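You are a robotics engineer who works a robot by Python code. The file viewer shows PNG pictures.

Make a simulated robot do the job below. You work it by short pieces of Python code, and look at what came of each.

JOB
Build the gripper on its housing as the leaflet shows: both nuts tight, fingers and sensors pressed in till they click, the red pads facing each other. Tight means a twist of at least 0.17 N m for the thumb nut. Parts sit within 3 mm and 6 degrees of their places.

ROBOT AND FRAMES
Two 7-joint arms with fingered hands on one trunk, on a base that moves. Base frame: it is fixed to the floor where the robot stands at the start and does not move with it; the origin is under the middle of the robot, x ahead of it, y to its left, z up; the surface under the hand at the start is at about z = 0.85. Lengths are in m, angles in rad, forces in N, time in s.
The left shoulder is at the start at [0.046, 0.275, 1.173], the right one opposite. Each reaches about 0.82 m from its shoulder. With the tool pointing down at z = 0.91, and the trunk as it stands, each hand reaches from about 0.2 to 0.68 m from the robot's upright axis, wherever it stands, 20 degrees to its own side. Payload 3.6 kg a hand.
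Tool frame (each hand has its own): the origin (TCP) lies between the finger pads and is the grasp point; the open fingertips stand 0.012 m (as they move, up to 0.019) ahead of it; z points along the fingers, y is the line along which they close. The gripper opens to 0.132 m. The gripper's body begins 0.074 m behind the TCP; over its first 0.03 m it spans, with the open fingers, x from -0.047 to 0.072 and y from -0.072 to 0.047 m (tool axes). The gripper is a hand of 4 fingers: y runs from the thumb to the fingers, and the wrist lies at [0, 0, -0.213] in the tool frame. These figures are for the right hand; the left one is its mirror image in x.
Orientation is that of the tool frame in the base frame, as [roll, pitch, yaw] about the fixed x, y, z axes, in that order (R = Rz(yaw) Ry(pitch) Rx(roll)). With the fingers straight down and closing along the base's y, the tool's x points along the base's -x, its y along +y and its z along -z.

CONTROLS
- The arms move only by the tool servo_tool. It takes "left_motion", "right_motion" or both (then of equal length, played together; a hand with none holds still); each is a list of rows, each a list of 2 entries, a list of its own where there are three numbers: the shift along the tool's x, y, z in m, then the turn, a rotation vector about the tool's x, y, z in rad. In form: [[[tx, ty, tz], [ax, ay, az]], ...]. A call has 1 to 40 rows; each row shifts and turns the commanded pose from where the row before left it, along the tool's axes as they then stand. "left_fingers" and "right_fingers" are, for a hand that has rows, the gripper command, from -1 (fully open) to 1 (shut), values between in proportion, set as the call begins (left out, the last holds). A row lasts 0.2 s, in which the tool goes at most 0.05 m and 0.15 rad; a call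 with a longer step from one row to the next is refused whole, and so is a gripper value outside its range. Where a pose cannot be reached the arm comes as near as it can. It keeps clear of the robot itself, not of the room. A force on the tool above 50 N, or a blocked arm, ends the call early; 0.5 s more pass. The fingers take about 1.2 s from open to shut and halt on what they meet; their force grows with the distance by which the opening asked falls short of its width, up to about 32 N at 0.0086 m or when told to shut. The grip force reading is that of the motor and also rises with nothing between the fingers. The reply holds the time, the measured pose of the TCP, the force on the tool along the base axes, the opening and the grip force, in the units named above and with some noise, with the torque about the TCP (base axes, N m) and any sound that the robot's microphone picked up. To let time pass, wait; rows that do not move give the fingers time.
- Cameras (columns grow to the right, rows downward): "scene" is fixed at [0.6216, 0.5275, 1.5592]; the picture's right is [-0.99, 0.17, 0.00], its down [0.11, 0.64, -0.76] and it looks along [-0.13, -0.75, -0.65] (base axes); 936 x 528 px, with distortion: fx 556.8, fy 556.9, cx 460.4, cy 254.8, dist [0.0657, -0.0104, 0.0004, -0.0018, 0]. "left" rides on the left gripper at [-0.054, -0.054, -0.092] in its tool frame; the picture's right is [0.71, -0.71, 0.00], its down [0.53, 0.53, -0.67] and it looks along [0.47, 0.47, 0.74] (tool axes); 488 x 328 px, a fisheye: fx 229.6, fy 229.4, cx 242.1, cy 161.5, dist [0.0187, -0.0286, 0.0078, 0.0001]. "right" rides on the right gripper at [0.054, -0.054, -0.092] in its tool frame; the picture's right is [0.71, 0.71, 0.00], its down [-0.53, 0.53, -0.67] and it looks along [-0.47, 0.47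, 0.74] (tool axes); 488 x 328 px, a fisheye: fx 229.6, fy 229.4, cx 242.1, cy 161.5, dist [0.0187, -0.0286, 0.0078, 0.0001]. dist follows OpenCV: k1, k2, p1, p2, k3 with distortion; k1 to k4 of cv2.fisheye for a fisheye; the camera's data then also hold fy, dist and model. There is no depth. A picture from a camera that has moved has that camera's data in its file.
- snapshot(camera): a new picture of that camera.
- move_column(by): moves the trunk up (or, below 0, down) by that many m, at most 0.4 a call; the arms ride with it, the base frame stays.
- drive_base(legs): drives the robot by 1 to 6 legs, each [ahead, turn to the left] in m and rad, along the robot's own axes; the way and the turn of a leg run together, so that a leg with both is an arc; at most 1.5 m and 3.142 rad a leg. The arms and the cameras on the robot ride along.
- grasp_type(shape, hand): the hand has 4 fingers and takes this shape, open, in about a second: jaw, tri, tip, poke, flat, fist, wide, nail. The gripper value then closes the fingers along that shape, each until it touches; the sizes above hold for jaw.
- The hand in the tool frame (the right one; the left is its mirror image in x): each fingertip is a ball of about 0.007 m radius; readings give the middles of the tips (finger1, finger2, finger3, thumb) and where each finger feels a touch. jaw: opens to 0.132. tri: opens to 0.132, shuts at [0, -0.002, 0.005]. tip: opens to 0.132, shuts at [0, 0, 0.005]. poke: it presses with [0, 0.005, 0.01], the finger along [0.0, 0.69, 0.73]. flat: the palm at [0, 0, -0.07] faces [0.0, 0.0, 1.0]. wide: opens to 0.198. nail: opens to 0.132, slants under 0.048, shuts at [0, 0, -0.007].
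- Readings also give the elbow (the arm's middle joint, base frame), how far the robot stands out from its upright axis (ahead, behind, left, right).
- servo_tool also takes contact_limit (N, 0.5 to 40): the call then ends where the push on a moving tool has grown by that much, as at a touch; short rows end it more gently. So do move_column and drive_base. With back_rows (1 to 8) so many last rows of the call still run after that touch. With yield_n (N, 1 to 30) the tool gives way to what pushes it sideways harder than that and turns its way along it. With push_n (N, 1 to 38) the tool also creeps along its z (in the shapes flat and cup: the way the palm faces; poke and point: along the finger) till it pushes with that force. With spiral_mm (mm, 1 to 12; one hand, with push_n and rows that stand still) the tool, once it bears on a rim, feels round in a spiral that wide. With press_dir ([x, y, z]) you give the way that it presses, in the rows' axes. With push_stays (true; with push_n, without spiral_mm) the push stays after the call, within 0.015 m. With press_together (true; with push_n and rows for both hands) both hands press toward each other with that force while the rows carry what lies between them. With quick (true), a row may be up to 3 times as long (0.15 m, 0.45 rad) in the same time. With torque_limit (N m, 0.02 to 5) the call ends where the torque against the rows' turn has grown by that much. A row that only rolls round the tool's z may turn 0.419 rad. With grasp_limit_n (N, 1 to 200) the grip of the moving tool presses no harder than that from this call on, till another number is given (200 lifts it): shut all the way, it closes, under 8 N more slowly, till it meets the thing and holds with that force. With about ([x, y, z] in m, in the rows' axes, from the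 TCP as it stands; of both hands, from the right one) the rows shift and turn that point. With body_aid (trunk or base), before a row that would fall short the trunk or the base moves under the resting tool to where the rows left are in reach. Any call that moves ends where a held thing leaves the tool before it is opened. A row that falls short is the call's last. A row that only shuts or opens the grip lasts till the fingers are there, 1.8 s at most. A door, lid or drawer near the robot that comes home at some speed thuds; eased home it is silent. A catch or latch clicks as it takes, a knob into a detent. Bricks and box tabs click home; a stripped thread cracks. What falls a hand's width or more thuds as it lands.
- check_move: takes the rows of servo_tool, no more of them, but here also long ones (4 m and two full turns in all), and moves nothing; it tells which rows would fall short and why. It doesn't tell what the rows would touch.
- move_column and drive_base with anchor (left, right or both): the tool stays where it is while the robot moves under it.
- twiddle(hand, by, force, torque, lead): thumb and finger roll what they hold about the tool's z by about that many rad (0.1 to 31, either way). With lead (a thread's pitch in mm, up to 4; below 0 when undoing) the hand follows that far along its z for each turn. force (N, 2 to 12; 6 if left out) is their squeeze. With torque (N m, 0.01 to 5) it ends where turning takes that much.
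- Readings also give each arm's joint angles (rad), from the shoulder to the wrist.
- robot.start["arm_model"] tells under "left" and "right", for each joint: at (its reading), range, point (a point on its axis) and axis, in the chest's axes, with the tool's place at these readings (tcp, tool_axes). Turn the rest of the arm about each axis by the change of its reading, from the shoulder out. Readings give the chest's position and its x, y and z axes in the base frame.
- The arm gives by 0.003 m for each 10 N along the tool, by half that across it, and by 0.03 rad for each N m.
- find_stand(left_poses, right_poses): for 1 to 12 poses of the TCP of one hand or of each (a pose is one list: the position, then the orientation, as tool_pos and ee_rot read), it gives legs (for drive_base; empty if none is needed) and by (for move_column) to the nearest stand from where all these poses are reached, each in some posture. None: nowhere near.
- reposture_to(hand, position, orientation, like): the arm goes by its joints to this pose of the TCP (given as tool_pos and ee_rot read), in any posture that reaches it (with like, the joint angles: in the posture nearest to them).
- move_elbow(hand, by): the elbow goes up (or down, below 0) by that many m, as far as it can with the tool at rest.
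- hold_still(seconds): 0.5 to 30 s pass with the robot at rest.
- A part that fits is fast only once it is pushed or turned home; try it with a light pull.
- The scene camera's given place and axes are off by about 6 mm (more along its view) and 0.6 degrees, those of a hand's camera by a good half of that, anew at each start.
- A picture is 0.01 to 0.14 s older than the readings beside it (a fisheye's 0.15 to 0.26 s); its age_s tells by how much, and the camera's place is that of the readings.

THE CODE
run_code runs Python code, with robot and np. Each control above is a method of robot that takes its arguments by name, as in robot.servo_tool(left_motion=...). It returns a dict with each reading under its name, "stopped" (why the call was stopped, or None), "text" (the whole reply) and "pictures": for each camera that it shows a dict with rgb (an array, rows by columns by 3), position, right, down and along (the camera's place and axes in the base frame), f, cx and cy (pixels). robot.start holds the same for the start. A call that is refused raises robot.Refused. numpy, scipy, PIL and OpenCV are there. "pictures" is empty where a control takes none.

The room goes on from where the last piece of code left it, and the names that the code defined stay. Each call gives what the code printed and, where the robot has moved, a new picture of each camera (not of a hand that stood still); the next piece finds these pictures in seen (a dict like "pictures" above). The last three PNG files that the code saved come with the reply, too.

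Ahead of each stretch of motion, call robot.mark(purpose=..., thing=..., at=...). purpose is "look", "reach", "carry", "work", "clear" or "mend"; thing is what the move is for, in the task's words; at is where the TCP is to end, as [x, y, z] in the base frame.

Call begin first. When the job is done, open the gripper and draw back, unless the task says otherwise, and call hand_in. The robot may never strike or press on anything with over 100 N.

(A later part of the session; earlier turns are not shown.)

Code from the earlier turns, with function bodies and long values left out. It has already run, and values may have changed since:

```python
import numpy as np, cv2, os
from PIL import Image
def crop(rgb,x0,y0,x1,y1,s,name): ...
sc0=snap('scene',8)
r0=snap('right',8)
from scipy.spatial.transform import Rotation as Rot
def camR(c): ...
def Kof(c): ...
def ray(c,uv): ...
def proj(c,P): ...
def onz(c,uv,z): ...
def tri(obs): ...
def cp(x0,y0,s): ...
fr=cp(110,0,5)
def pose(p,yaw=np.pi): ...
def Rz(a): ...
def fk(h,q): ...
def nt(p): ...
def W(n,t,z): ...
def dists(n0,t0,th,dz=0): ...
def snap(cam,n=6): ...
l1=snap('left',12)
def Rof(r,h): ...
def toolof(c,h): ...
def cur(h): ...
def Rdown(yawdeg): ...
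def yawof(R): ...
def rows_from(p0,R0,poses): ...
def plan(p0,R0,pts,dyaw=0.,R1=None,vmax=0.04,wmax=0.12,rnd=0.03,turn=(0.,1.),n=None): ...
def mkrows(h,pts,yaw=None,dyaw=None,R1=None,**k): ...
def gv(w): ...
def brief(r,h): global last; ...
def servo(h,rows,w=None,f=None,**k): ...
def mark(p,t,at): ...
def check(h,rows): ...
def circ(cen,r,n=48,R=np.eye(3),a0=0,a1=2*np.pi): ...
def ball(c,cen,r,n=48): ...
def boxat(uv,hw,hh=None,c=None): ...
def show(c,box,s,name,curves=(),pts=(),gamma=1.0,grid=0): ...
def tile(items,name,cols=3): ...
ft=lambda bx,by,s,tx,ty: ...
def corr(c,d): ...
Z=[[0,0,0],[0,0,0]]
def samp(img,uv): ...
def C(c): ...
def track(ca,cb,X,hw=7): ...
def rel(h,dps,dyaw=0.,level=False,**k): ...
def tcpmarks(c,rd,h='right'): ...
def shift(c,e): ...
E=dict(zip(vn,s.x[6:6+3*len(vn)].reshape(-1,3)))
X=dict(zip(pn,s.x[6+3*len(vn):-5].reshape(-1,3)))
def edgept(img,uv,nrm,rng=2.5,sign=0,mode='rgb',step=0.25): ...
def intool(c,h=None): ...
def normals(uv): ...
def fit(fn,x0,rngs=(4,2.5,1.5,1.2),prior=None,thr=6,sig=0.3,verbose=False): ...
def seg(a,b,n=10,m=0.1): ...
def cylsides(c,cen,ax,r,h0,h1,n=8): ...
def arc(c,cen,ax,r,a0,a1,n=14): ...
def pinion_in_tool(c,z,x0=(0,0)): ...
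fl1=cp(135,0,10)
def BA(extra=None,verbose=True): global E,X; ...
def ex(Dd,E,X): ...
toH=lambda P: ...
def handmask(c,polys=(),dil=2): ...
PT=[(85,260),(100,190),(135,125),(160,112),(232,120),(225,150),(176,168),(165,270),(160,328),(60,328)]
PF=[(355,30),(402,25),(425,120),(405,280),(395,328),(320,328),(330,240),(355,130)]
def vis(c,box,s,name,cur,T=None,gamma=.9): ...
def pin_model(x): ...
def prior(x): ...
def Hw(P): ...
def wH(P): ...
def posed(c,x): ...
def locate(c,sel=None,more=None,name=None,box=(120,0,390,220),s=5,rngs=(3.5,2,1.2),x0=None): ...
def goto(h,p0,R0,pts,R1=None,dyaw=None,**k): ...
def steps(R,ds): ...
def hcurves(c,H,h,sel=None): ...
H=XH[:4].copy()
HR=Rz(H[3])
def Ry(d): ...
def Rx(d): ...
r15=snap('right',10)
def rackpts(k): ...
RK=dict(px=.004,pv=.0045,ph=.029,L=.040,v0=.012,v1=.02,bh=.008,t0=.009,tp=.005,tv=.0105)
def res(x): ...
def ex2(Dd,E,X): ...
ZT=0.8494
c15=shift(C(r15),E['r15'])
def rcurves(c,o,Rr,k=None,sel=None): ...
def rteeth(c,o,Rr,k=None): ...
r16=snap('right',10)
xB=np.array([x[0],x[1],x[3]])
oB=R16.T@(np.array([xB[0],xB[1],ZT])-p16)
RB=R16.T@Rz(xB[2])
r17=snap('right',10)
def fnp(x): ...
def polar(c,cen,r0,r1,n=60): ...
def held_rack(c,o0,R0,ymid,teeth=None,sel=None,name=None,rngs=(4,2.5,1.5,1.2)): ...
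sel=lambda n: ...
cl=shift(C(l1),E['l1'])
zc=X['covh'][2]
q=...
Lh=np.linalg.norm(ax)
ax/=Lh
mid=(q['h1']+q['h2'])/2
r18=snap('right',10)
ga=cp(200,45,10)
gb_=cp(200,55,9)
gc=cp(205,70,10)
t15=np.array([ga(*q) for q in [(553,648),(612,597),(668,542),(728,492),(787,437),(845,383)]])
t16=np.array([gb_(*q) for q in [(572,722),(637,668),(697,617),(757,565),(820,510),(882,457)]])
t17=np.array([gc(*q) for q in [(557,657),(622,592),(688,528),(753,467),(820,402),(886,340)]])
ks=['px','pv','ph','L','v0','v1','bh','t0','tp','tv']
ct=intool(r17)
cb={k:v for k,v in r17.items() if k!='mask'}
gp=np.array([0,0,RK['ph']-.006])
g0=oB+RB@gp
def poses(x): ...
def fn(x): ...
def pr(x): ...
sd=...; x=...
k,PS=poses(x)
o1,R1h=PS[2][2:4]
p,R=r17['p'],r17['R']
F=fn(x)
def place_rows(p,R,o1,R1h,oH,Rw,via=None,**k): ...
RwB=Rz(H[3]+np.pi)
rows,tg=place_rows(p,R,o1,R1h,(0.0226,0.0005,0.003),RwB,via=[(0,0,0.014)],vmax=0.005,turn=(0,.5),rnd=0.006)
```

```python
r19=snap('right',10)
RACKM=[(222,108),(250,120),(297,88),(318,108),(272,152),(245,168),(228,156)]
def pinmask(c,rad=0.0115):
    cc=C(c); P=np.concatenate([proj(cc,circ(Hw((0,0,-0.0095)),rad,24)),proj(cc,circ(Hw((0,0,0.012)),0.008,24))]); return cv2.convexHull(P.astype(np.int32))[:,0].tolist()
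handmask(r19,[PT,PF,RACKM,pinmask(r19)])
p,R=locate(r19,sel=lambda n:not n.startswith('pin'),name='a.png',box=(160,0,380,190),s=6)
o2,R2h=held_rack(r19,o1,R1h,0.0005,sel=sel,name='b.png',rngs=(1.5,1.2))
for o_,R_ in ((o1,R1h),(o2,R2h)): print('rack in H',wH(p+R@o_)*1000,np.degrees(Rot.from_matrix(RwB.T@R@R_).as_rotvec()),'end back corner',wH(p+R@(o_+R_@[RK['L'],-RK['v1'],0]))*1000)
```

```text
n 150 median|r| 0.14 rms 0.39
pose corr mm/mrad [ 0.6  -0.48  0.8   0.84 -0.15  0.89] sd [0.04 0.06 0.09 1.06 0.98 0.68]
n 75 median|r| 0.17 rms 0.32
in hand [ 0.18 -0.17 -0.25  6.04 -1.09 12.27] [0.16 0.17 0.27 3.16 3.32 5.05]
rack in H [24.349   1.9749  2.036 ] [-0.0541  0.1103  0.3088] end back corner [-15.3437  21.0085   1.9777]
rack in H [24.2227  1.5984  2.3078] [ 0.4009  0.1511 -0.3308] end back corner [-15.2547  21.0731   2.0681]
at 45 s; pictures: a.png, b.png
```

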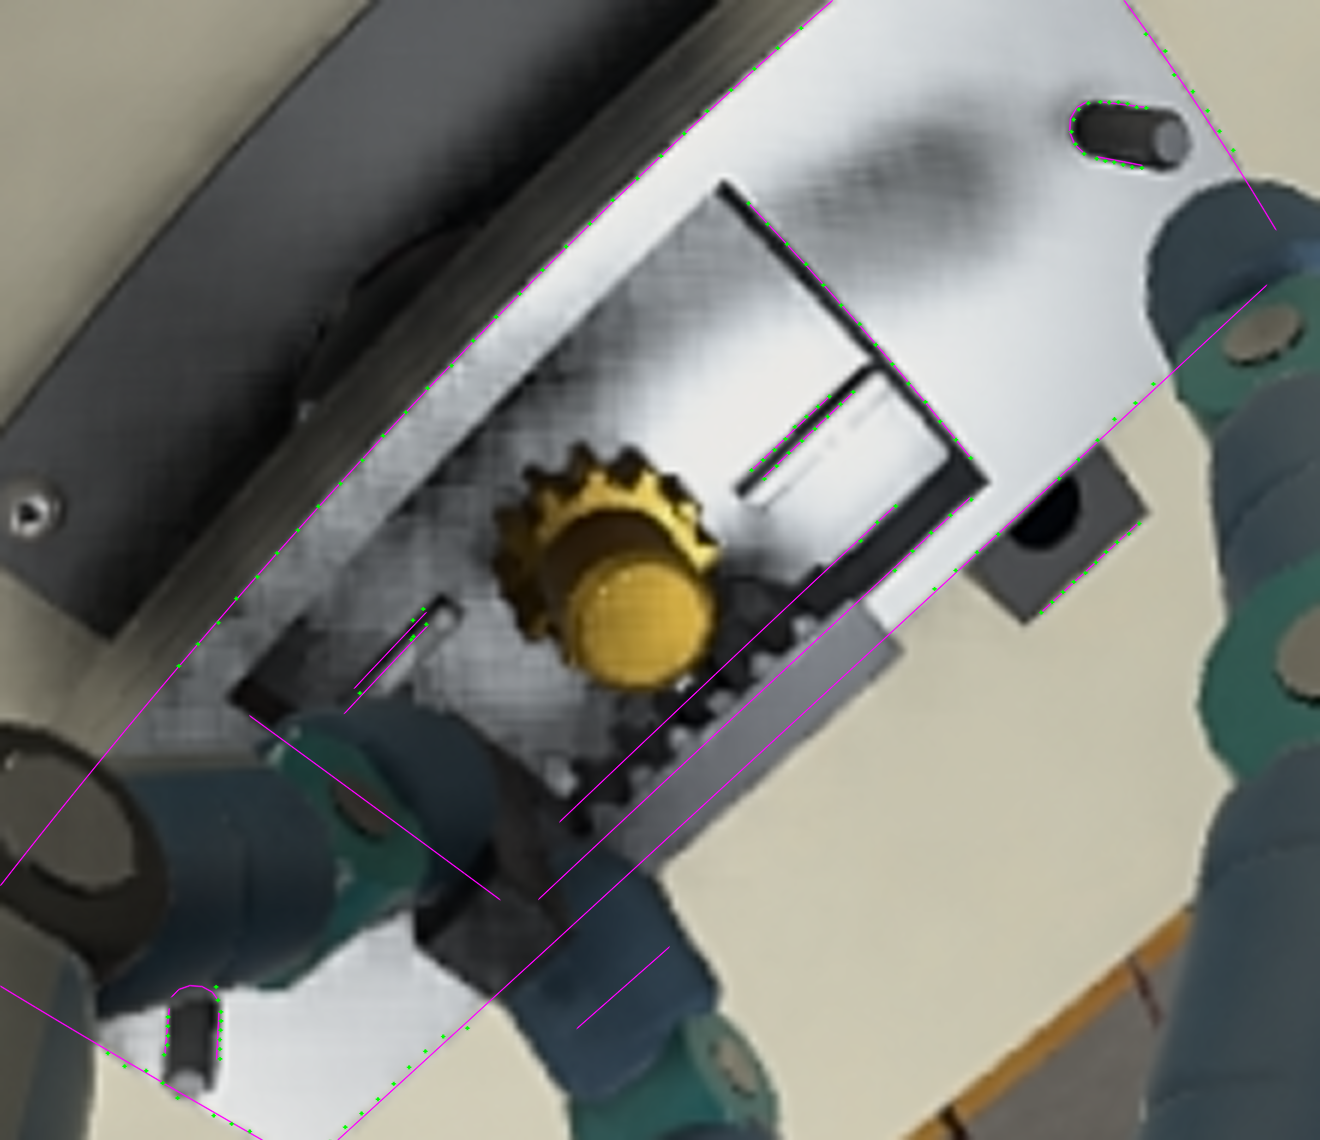

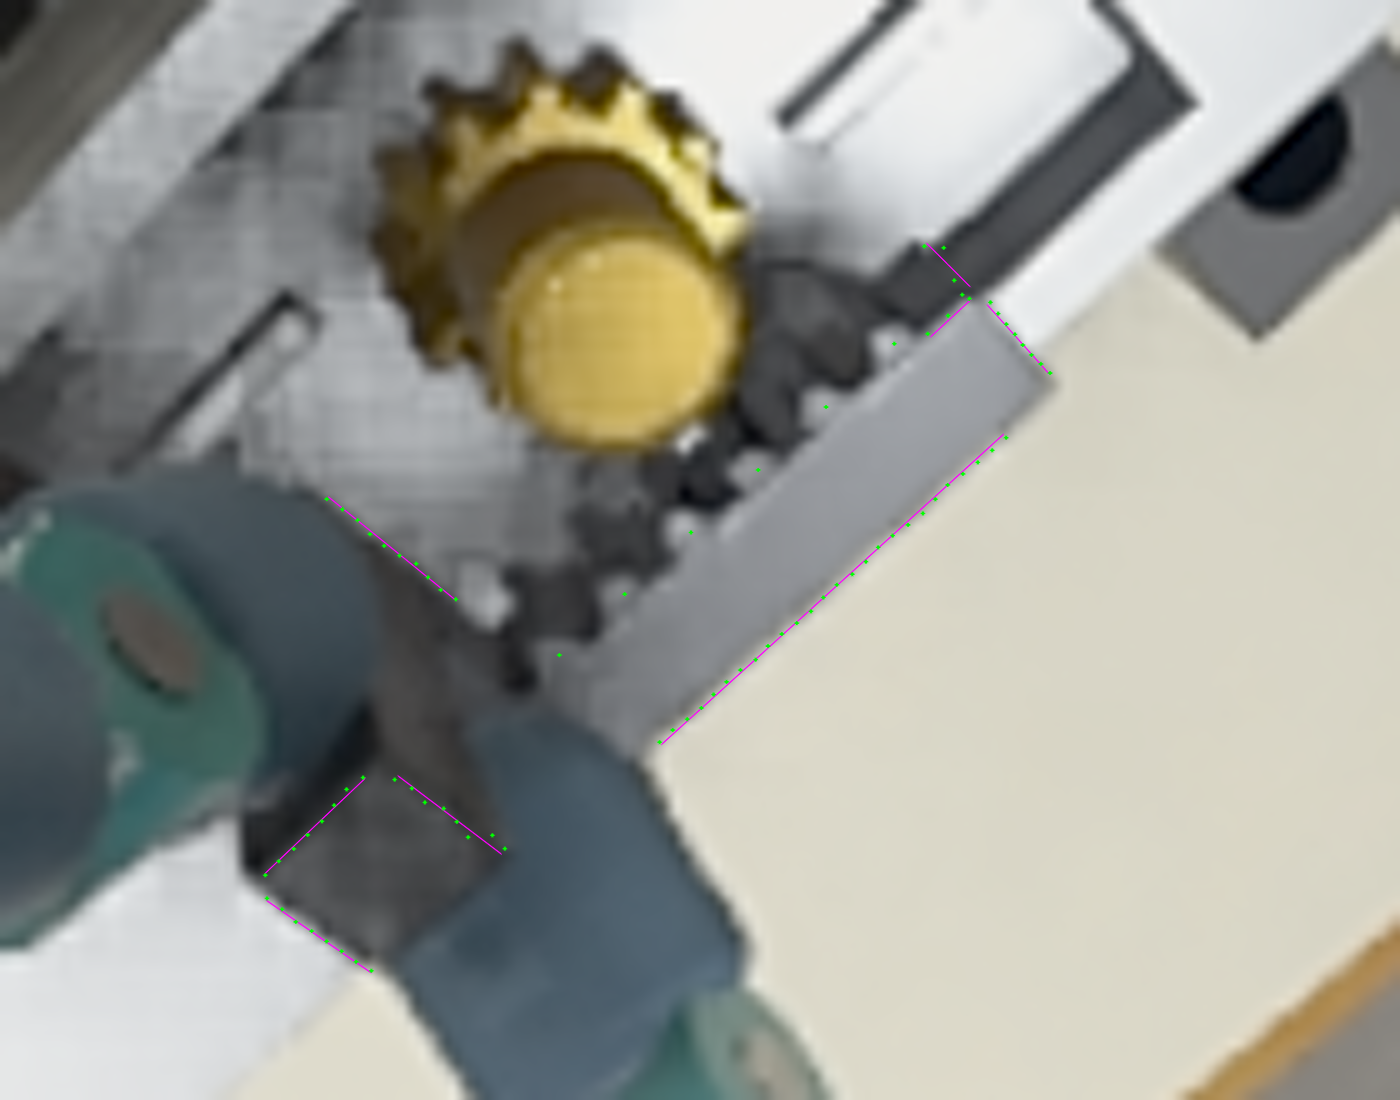

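```python
oh=(o1+o2)/2; Rh=Rot.from_matrix([R1h,R2h]).mean().as_matrix()
def rackstate(Rw,name=None):
    c=snap('right',6); handmask(c,[PT,PF,RACKM,pinmask(c)]+EXTRA(c)); p,R=locate(c,sel=HSEL,name=name,box=(160,0,380,190),s=6)
    q=wH(p+R@oh); print('rack in H',q*1000,np.degrees(Rot.from_matrix(Rw.T@R@Rh).as_rotvec())); return c,p,R,q
EXTRA=lambda c:[]; HSEL=lambda n:not n.startswith('pin')
e=HR@(np.array([0.0226,0,0.0015])-wH(p+R@oh))
r=servo('right',steps(R,[e*.6,e*.4]))
r20,p,R,q=rackstate(RwB)
e=np.array([0.0226,0,0])-q; e[2]=0
if abs(e[0])<0.001 and abs(e[1])<0.001:
    n=int(np.ceil((q[2]+0.0095+0.001)/0.002)); rows=steps(R,[HR@e*.5+[0,0,-.001]]+[[0,0,-.002]]*n)
    r=servo('right',rows,contact_limit=2.5)
```

```text
t 45.9 stopped: None | tool_pos=[0.4545, -0.2132, 0.9432] wrist_force=[1.2, 0.2, -0.4] moment=[-0.01, 0.01, 0.0] width=0.0059 gripper_force=15.7 joint angles=[1.403, 0.684, -1.216, 1.995, -1.504, 1.707, 2.283]
   > right_touch: [-, [-0.0006, 0.005, 0.0055], -, [0.0001, -0.0048, 0.0041]]
   > right joints allow a turn about the tool's z of: [0.698, -5.236]
   pose [ 0.4553 -0.2123  0.9415] yaw 248.14 z [-0.0806 -0.1388 -0.987 ] tips [[0.0746, -0.0004, 0.0041], [0.0006, 0.0094, 0.005], [-0.0768, 0.0006, 0.004], [0.0008, -0.0072, 0.0038]]
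n 153 median|r| 0.15 rms 0.33
pose corr mm/mrad [-0.8   1.16  0.88  1.14  1.06  1.08] sd [0.04 0.06 0.08 1.04 0.96 0.64]
rack in H [24.2436  1.1486  0.2821] [ 0.146   0.2166 -0.0404]
at 46 s; pictures: scene
```

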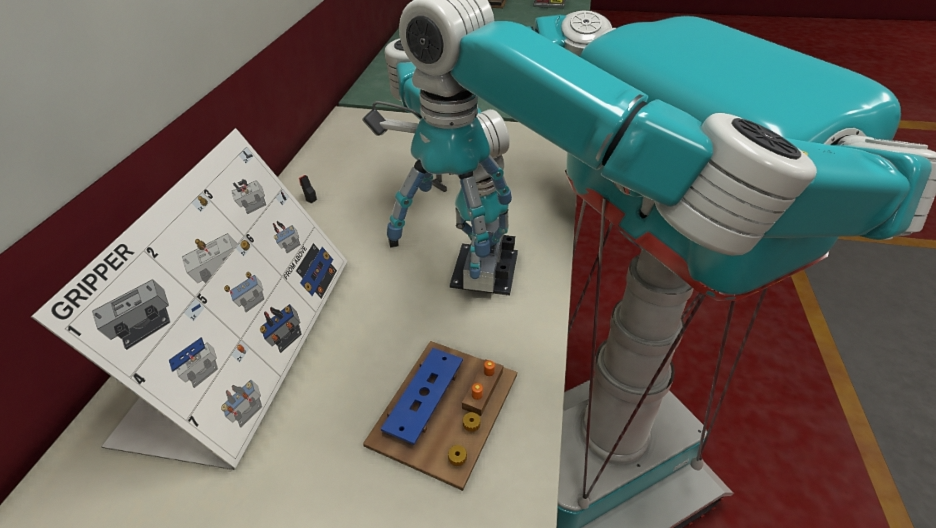

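```python
r21,p,R,q=rackstate(RwB,'a.png')
o3,R3h=held_rack(r21,oh,Rh,0.0005,sel=sel,name='b.png',rngs=(2.5,1.5,1.2))
print('rack in H',wH(p+R@o3)*1000,np.degrees(Rot.from_matrix(RwB.T@R@R3h).as_rotvec()))
```

```text
n 154 median|r| 0.14 rms 0.33
pose corr mm/mrad [-0.8   1.16  0.88  1.15  1.08  1.09] sd [0.04 0.06 0.08 1.04 0.96 0.64]
rack in H [24.2441  1.1482  0.2825] [ 0.145   0.2166 -0.0398]
n 76 median|r| 0.17 rms 0.29
in hand [-0.02  0.01  0.05  2.94  0.12  7.05] [0.16 0.17 0.27 3.15 3.24 5.17]
rack in H [24.2438  1.0561  0.2315] [ 0.3754  0.1973 -0.4112]
at 46 s; pictures: a.png, b.png
```

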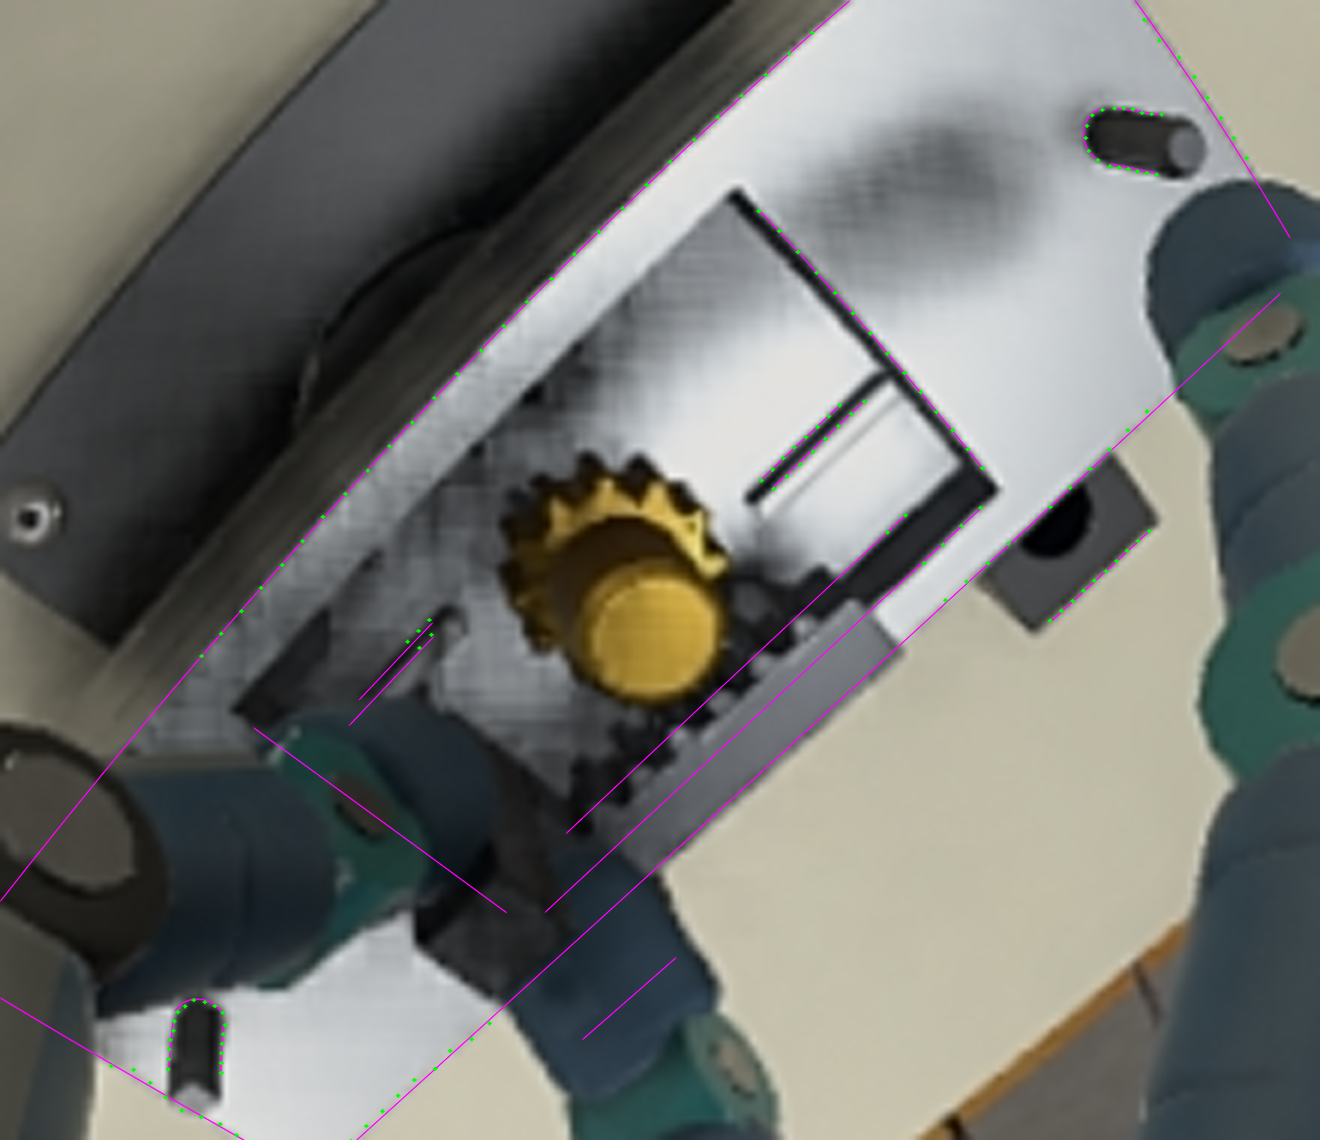

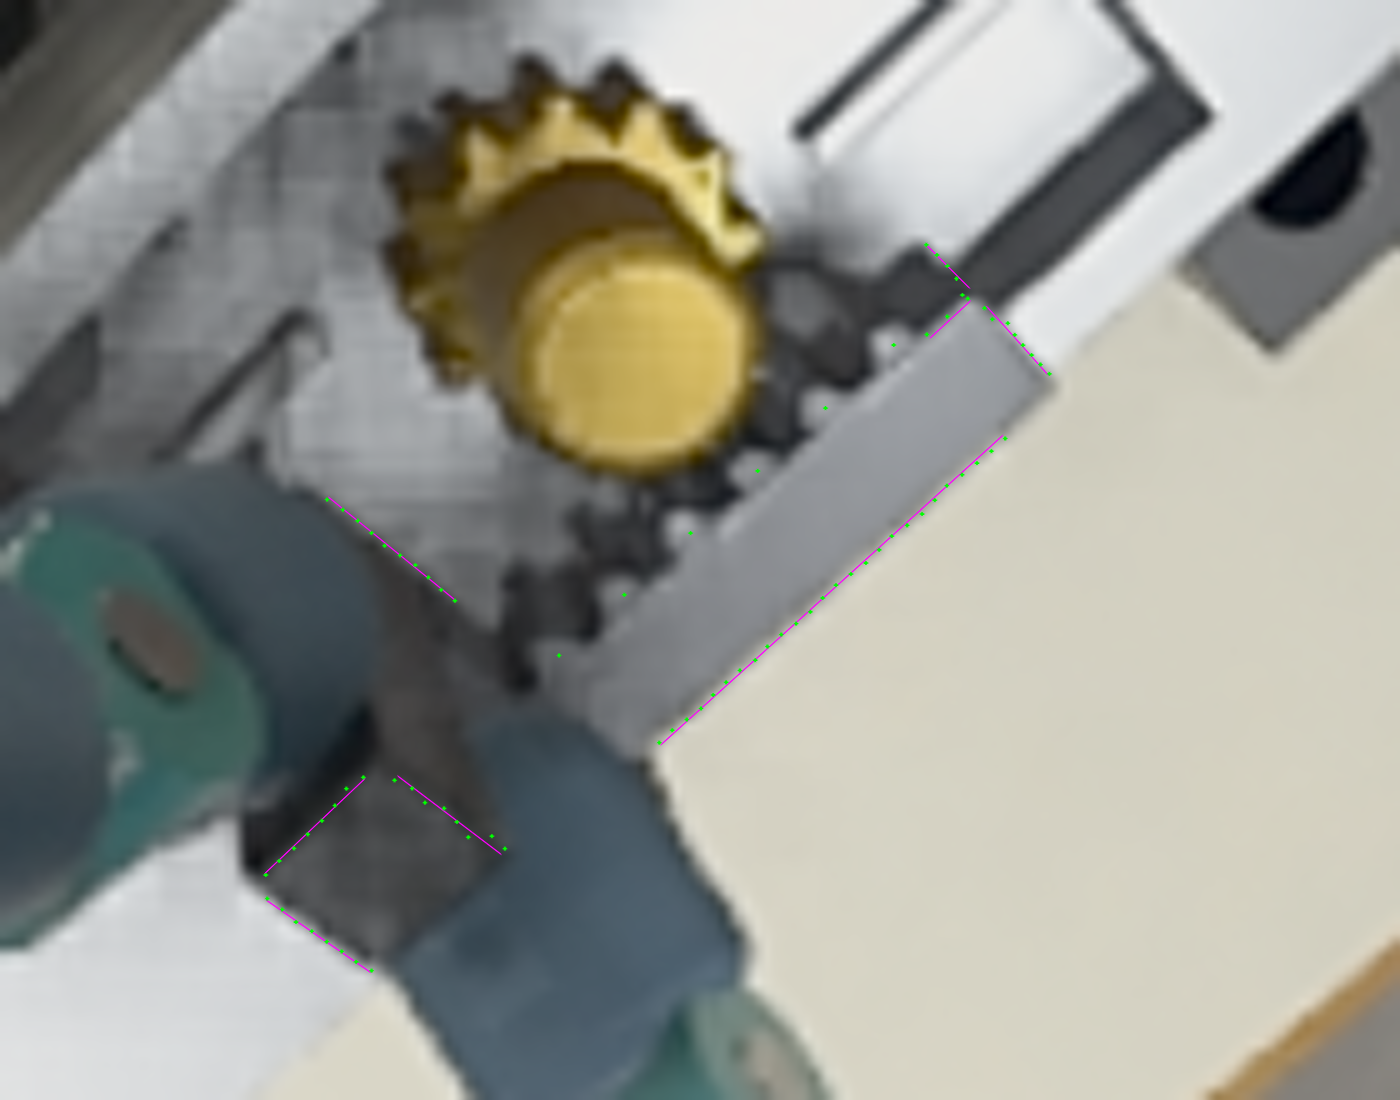

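```python
e=np.array([0.0226,0,0])-q; e[2]=0; e=HR@e
rows=steps(R,[e*.6+[0,0,.0003],e*.4]+[[0,0,-.001]]*2+[[0,0,-.002]]*4+[[0,0,-.001]])
r=servo('right',rows,contact_limit=2.5)
```

```text
t 48.3 stopped: stopped in row 9 (right hand): the force on the tool changed by as much as was asked; the commanded pose now lies on the row's line, as far along as the tool got | tool_pos=[0.4525, -0.2147, 0.9363] wrist_force=[-0.5, 0.2, 0.6] moment=[-0.01, -0.01, 0.01] width=0.0056 gripper_force=16.2 joint angles=[1.389, 0.686, -1.227, 2.002, -1.522, 1.696, 2.283]
   > right_touch: [-, [-0.0007, 0.0042, 0.0053], -, [0.0, -0.0043, 0.0046]]
   > right joints allow a turn about the tool's z of: [0.698, -5.236]
   > stopped in row 9 (right hand): the force on the tool changed by as much as was asked; the commanded pose now lies on the row's line, as far along as the tool got
   pose [ 0.4549 -0.2145  0.9355] yaw 248.18 z [-0.0802 -0.1382 -0.9872] tips [[0.0746, -0.0004, 0.0041], [0.0006, 0.0094, 0.005], [-0.0768, 0.0006, 0.004], [0.0008, -0.0072, 0.0038]]
at 48 s; pictures: scene, right
```

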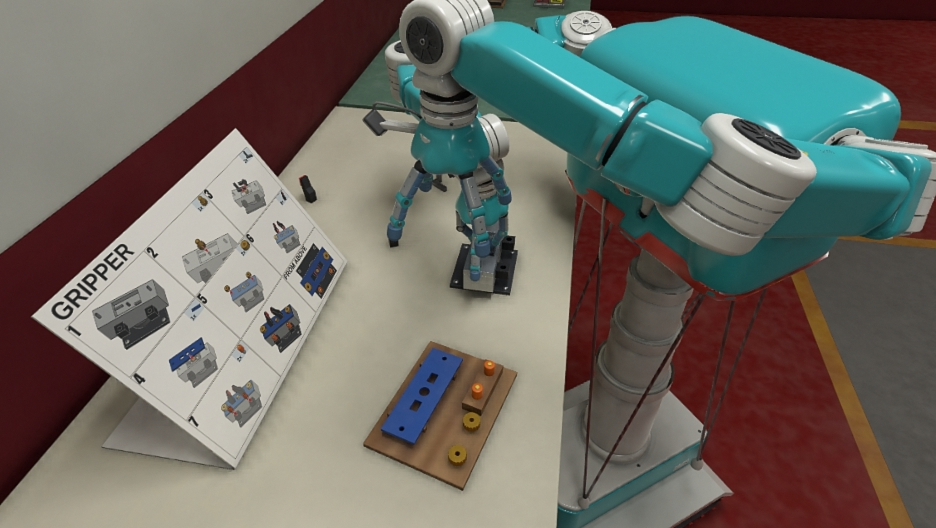

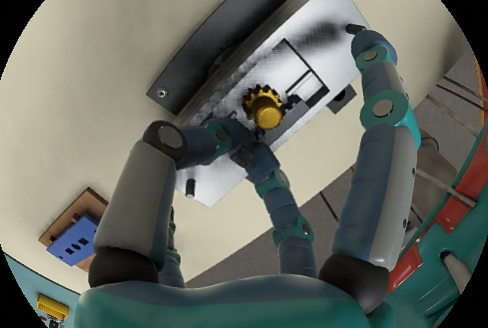

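```python
r22,p,R,q=rackstate(RwB,'a.png')
o3,R3h=held_rack(r22,oh,Rh,0.0005,sel=sel,name='b.png',rngs=(2.5,1.5,1.2))
print('rack in H',wH(p+R@o3)*1000,np.degrees(Rot.from_matrix(RwB.T@R@R3h).as_rotvec()))
```

```text
n 135 median|r| 0.14 rms 0.34
pose corr mm/mrad [-0.65  0.17 -1.57  0.8   0.94 -0.18] sd [0.04 0.05 0.08 1.02 0.97 0.63]
rack in H [21.1419  0.1948 -8.1435] [ 0.1657  0.2417 -0.0811]
n 76 median|r| 0.15 rms 0.28
in hand [ -0.35  -0.22   0.21 -23.27  -3.29  -4.22] [0.15 0.17 0.26 3.17 3.15 4.82]
rack in H [21.5456  0.5689 -8.4067] [-1.1864  0.4488 -0.0602]
at 48 s; pictures: a.png, b.png
```

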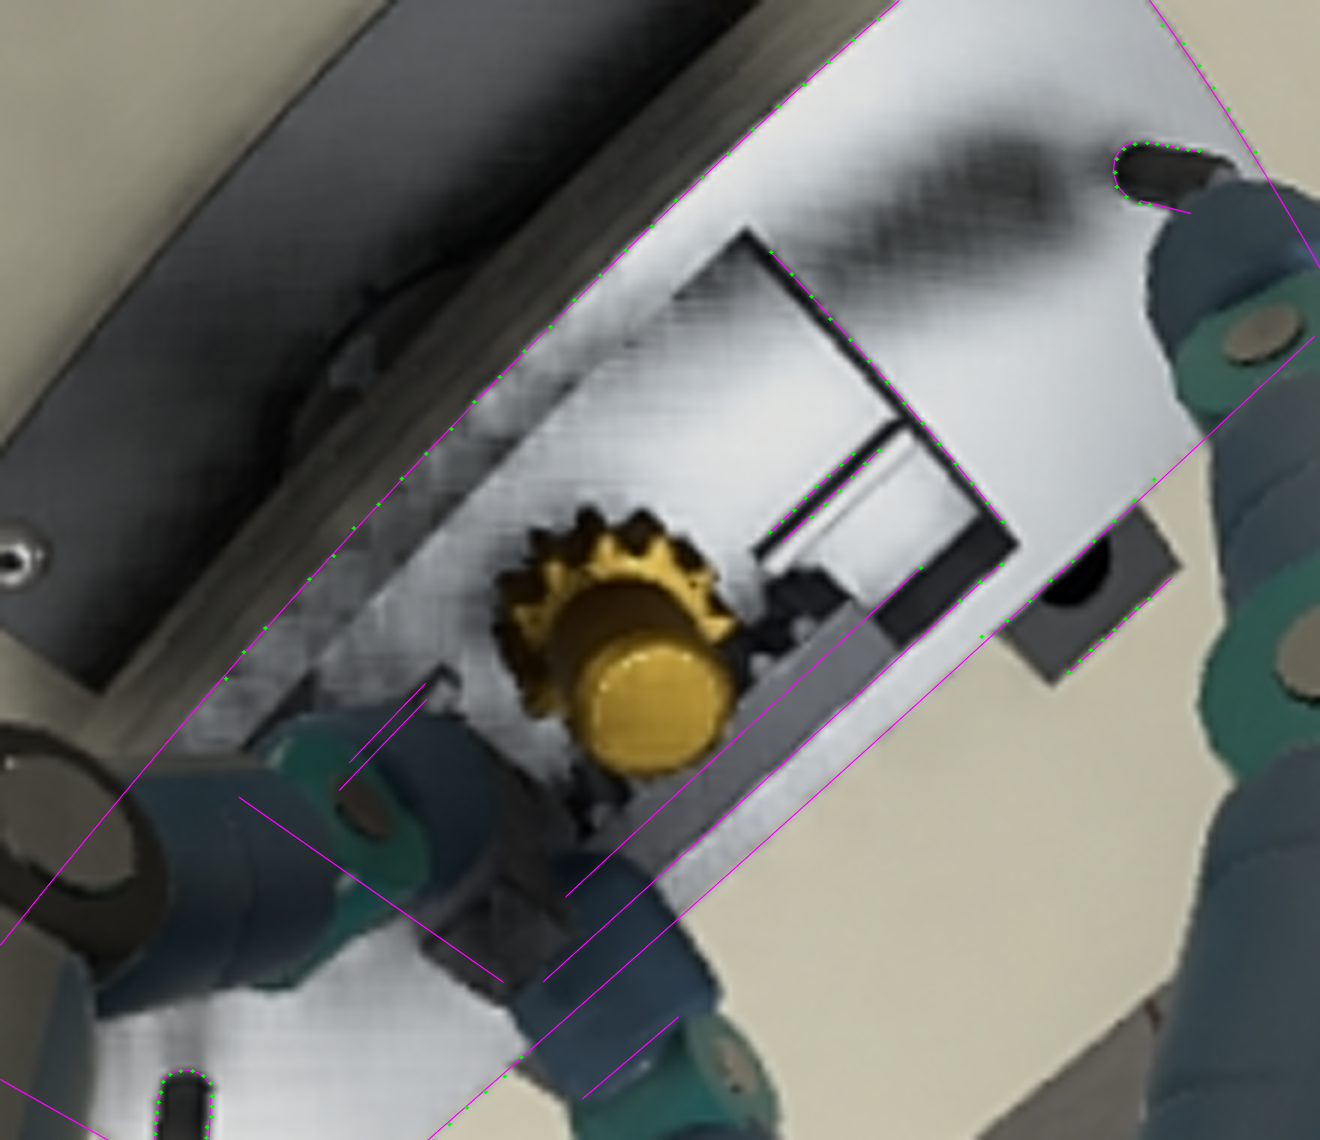

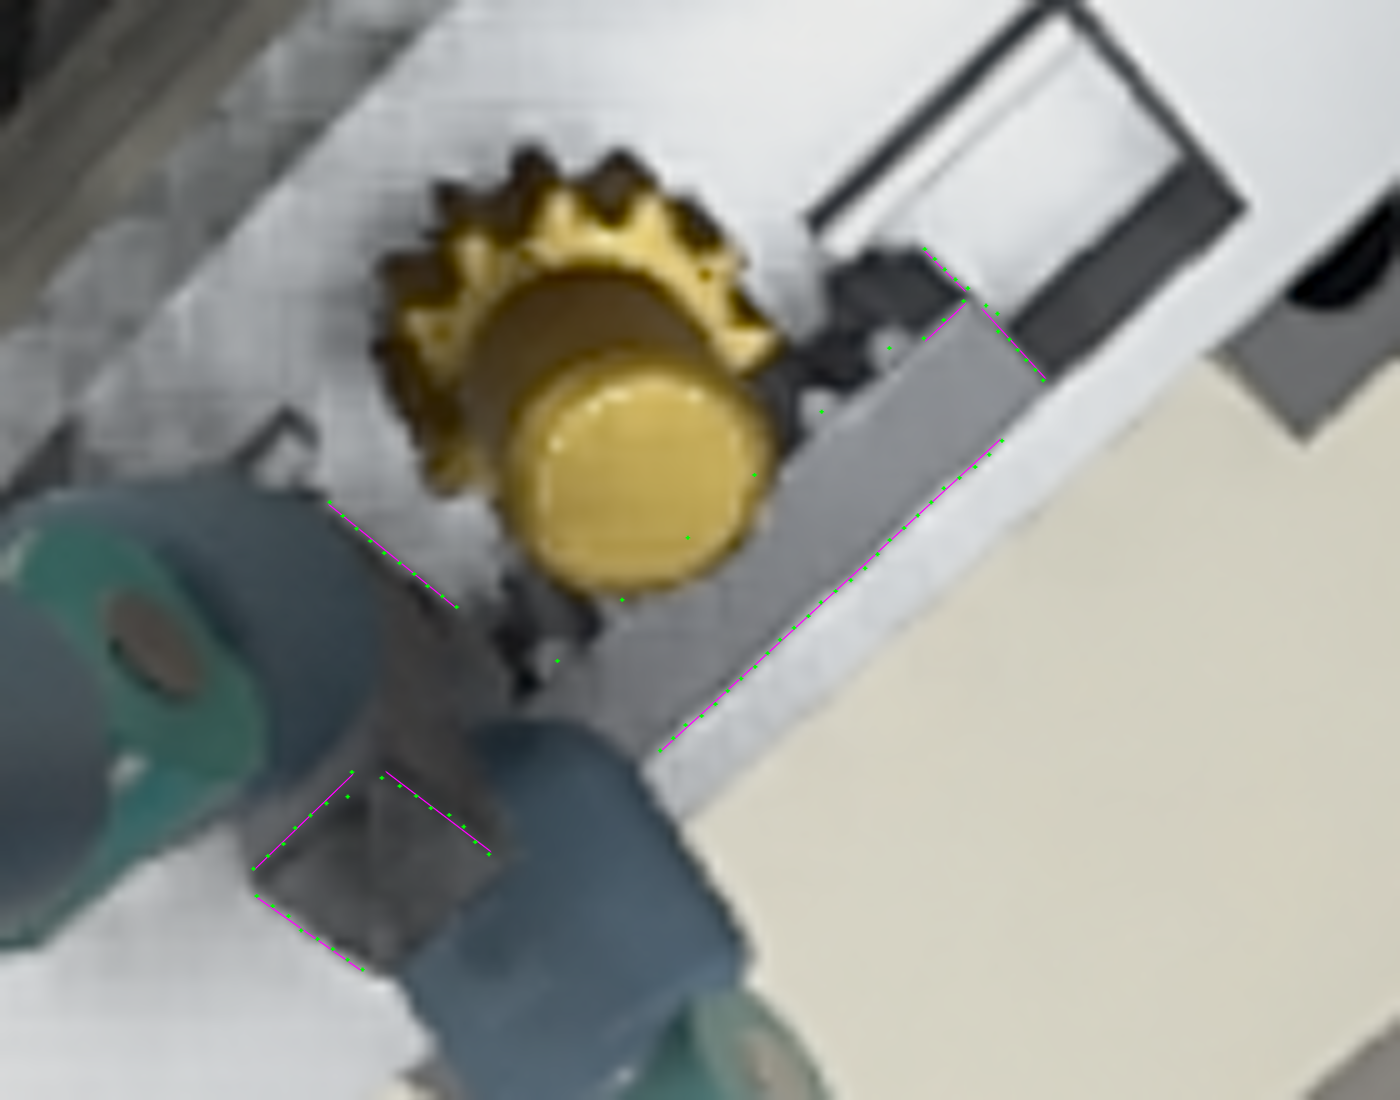

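```python
e=HR@np.array([0.0048,0,0.0])
mark('work','rack',p+e)
r=servo('right',steps(R,[e*.3,e*.4,e*.3]),contact_limit=5)
```

```text
t 49.3 stopped: None | tool_pos=[0.4573, -0.2093, 0.9348] wrist_force=[-0.4, -0.5, 1.1] moment=[0.01, -0.03, 0.01] width=0.0056 gripper_force=16.2 joint angles=[1.395, 0.674, -1.229, 1.979, -1.522, 1.698, 2.274]
   > right_touch: [-, [0.0003, 0.0051, 0.0047], -, [0.0, -0.0045, 0.0059]]
   > right joints allow a turn about the tool's z of: [0.698, -5.236]
   pose [ 0.457  -0.2105  0.9348] yaw 248.24 z [-0.0824 -0.1406 -0.9866] tips [[0.0746, -0.0004, 0.0041], [0.0006, 0.0094, 0.005], [-0.0768, 0.0006, 0.004], [0.0008, -0.0072, 0.0038]]
at 49 s; pictures: scene, right
```

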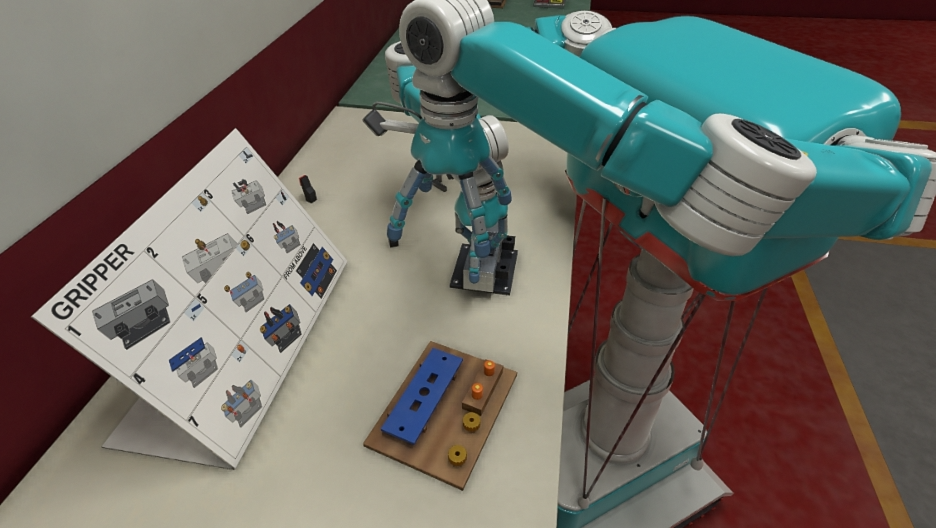

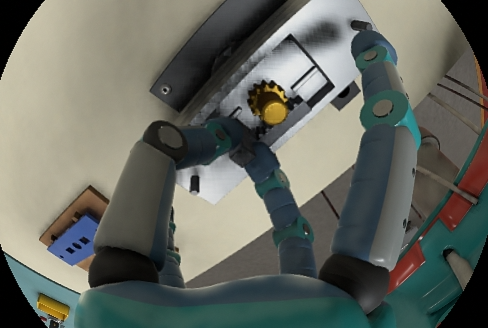

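```python
oh,Rh=o3,R3h
r23,p,R,q=rackstate(RwB,'a.png')
o4,R4h=held_rack(r23,oh,Rh,0.0005,sel=sel,rngs=(2.5,1.5,1.2))
print('rack in H',wH(p+R@o4)*1000,np.degrees(Rot.from_matrix(RwB.T@R@R4h).as_rotvec()))
def polarim(cs,name,ws=(-0.001,-0.0095)):
    im=np.concatenate([polar(c,[0,0,w],0.005,0.014,70) for w in ws for c in cs],0)
    im=cv2.resize(np.clip(im,0,255).astype(np.uint8),None,fx=2,fy=2)
    for a in range(0,360,30): cv2.line(im,(a*4,0),(a*4,8),(255,0,255),1); cv2.putText(im,str(a),(a*4+2,20),0,.4,(255,0,255))
    Image.fromarray(im).save(name)
polarim([r21,r22,r23],'b.png')
```

```text
n 137 median|r| 0.12 rms 0.33
pose corr mm/mrad [-0.88 -0.31 -0.9   1.05  0.55 -1.24] sd [0.04 0.05 0.08 1.01 0.98 0.64]
rack in H [25.455   0.1409 -8.3803] [-1.2527  0.2938 -0.069 ]
n 74 median|r| 0.15 rms 0.3
in hand [ 0.04 -0.08  0.08 -5.15 28.41 10.03] [0.15 0.17 0.26 3.29 3.25 4.81]
rack in H [24.6951  0.1609 -8.4465] [-1.4724 -1.3397 -0.6609]
at 49 s; pictures: a.png, b.png
```

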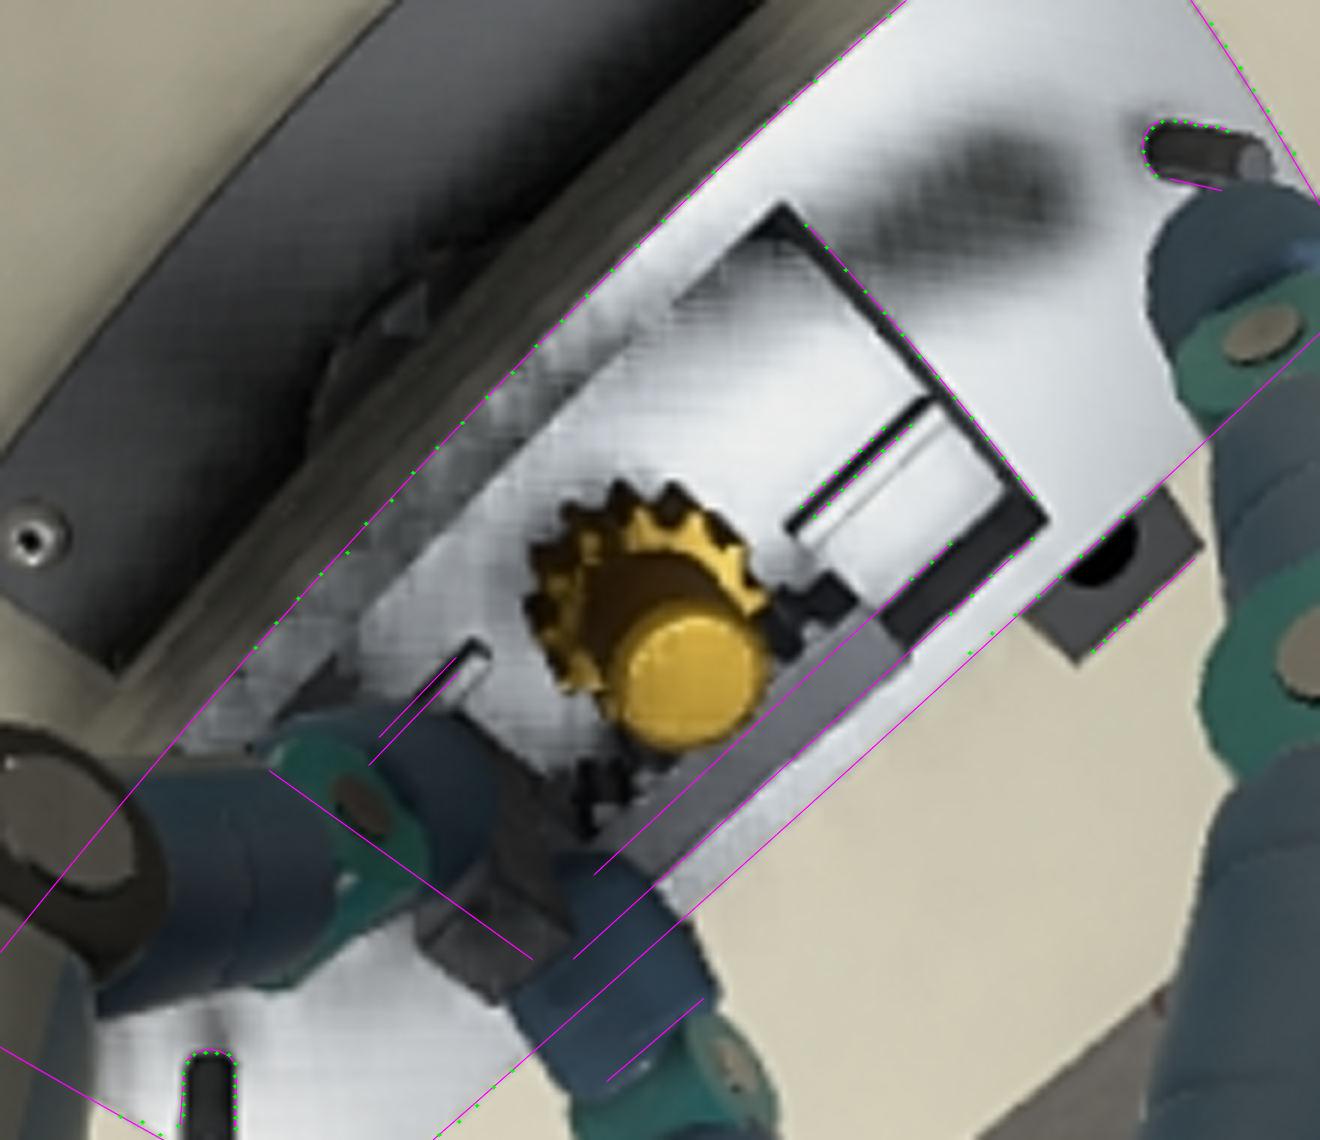

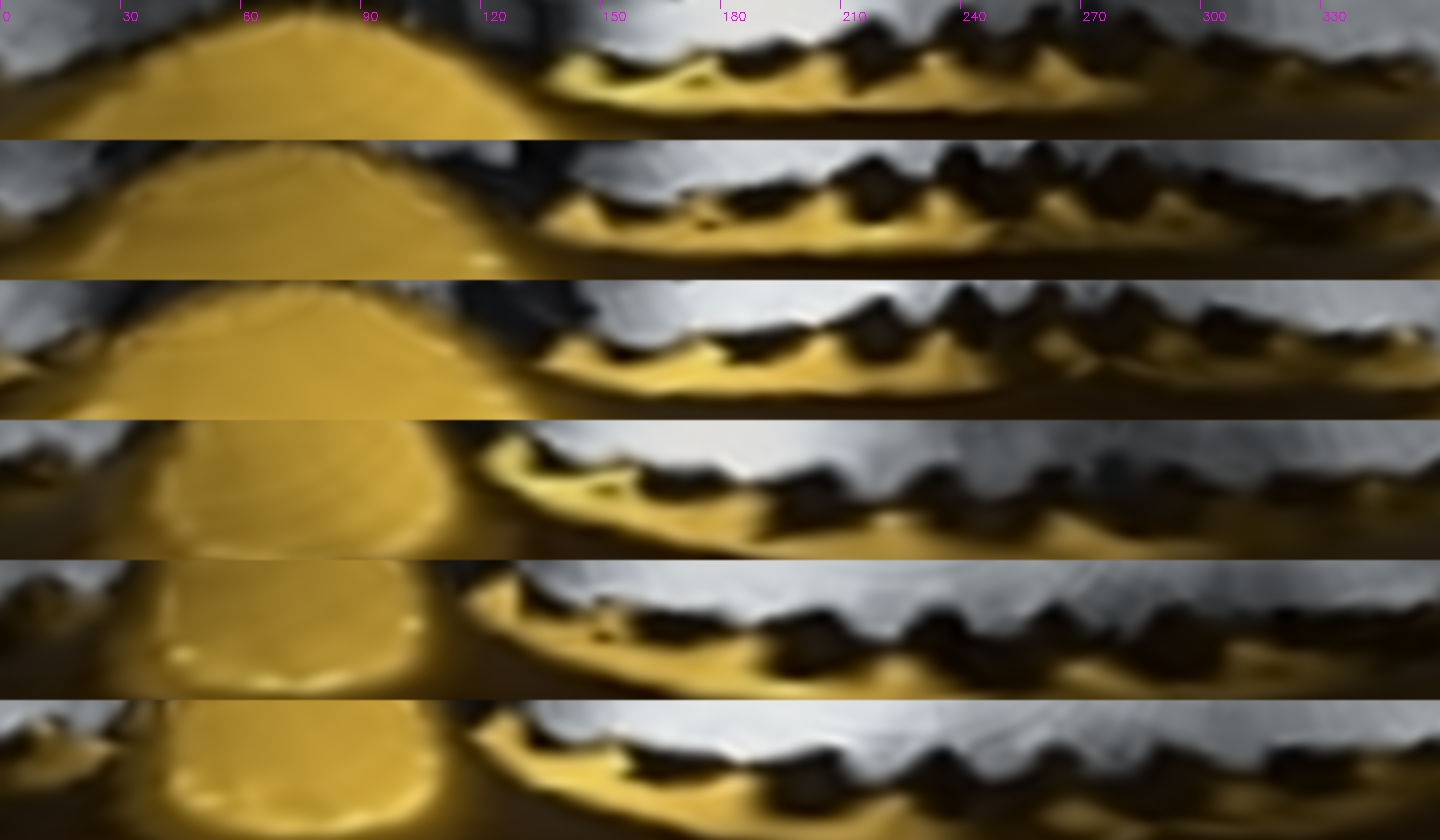

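```python
c0=shift(C(r0),E['r0'])
a=onz(c0,fr(178,157),ZT+0.009); b=onz(c0,fr(308,160),ZT+0.009); print(a,b,np.degrees(np.arctan2(*(b-a)[1::-1])))
oA=np.array([0.486,-0.5467,ZT])
def fn(x): 
    out=[]
    for c,cc in ((r0,c0),(sc0,C(sc0))):
        Rr=Rz(x[2]); o=np.array([x[0]+(x[3] if c is sc0 else 0),x[1]+(x[4] if c is sc0 else 0),ZT]); L,v1,bh,px=RK['L'],RK['v1'],RK['bh'],RK['px']
        if c is r0: out.append((c,proj(cc,seg((-px,-v1,bh),(L,-v1,bh),16)@Rr.T+o),{}))
        else: out.append((c,proj(cc,seg((-px,-v1,0),(L,-v1,0),10)@Rr.T+o),{}))
    return out
x,sd,T=fit(fn,[0.486,-0.5467,np.radians(125.8),0,0],rngs=(1.5,1.2),prior=lambda x:np.r_[(x[:2]-[0.486,-0.5467])/0.001,x[3:]/0.001],verbose=True); print(x,np.degrees(x[2]))
p,R=cur('right')
for yw in (486,):
    R1=Rdown(yw)@Ry(6); tg=np.array([0.486,-0.5467,0.902])
    rows=goto('right',p,R,[p+[0,0,0.05],(0.486,-0.53,0.97),tg],R1,dyaw=yw-yawof(R),vmax=0.035,wmax=0.148,turn=(0.1,0.9),rnd=0.035); check('right',rows+[[[0,0,0.024],[0,0,0]]] if len(rows)<40 else rows)
```

```text
[ 0.5042 -0.5376  0.8584] [ 0.4777 -0.5008  0.8584] 125.6991975178777
n 26 median|r| 0.07 rms 0.13
[ 0.4866 -0.5463  2.1421  0.0008  0.0005] 122.73092693613044
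39 rows: every row is in reach
right fingertips at the last pose, as now bent (base frame): [[0.439, -0.484, 0.882], [0.49, -0.539, 0.873], [0.528, -0.606, 0.866], [0.477, -0.549, 0.874]]
at 49 s; pictures: scene
```

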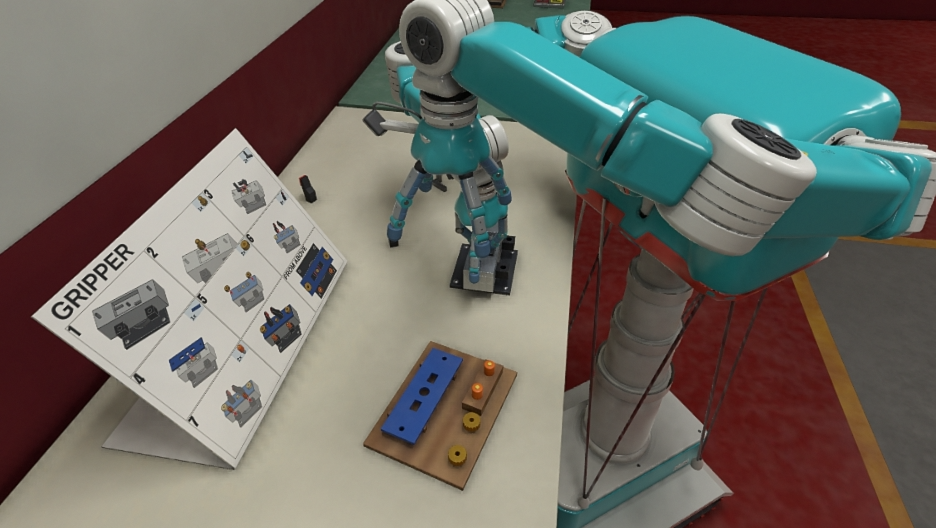

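```python
p,R=cur('right')
mark('clear','rack',p+[0,0,0.04])
r=servo('right',[Z],w=0.021)
p,R=cur('right'); yw=483.5; R1=Rdown(yw)@Ry(5); tg=np.array([0.4865,-0.5463,0.902])
rows=goto('right',p,R,[p+[0,0,0.05],(0.486,-0.53,0.97),tg],R1,dyaw=yw-yawof(R),vmax=0.03,wmax=0.24,turn=(0.1,0.9),rnd=0.035); print(len(rows))
mark('reach','second rack',tg)
r=servo('right',rows,quick=True); print(r['right_elbow'])
```

```text
t 50.8 stopped: None | tool_pos=[0.4574, -0.2095, 0.9352] wrist_force=[0.2, -0.2, 0.0] moment=[-0.02, -0.03, 0.01] width=0.0206 gripper_force=0.0 joint angles=[1.395, 0.674, -1.227, 1.981, -1.522, 1.698, 2.274]
   > right joints allow a turn about the tool's z of: [0.698, -5.236]
   pose [ 0.457  -0.2106  0.9353] yaw 248.25 z [-0.082  -0.1399 -0.9868] tips [[0.0965, 0.0002, -0.0081], [0.0006, 0.0171, 0.0051], [-0.0963, -0.0002, -0.0094], [0.0, -0.0169, 0.0052]]
24
t 56.1 stopped: None | tool_pos=[0.4848, -0.5461, 0.9014] wrist_force=[0.4, -0.1, -0.4] moment=[-0.01, 0.02, -0.01] width=0.0206 gripper_force=0.0 joint angles=[-0.204, 1.403, 0.175, 2.26, -1.644, 1.604, -2.815]
   > right joints allow a turn about the tool's z of: [5.76, -0.175]
   pose [ 0.4847 -0.5465  0.9025] yaw 123.42 z [-0.0465  0.0699 -0.9965] tips [[0.0957, -0.0002, -0.0107], [0.0002, 0.017, 0.0057], [-0.095, 0.0005, -0.0081], [0.0, -0.0169, 0.0052]]
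[0.2969, -0.7713, 1.1044]
at 56 s; pictures: scene, right
```

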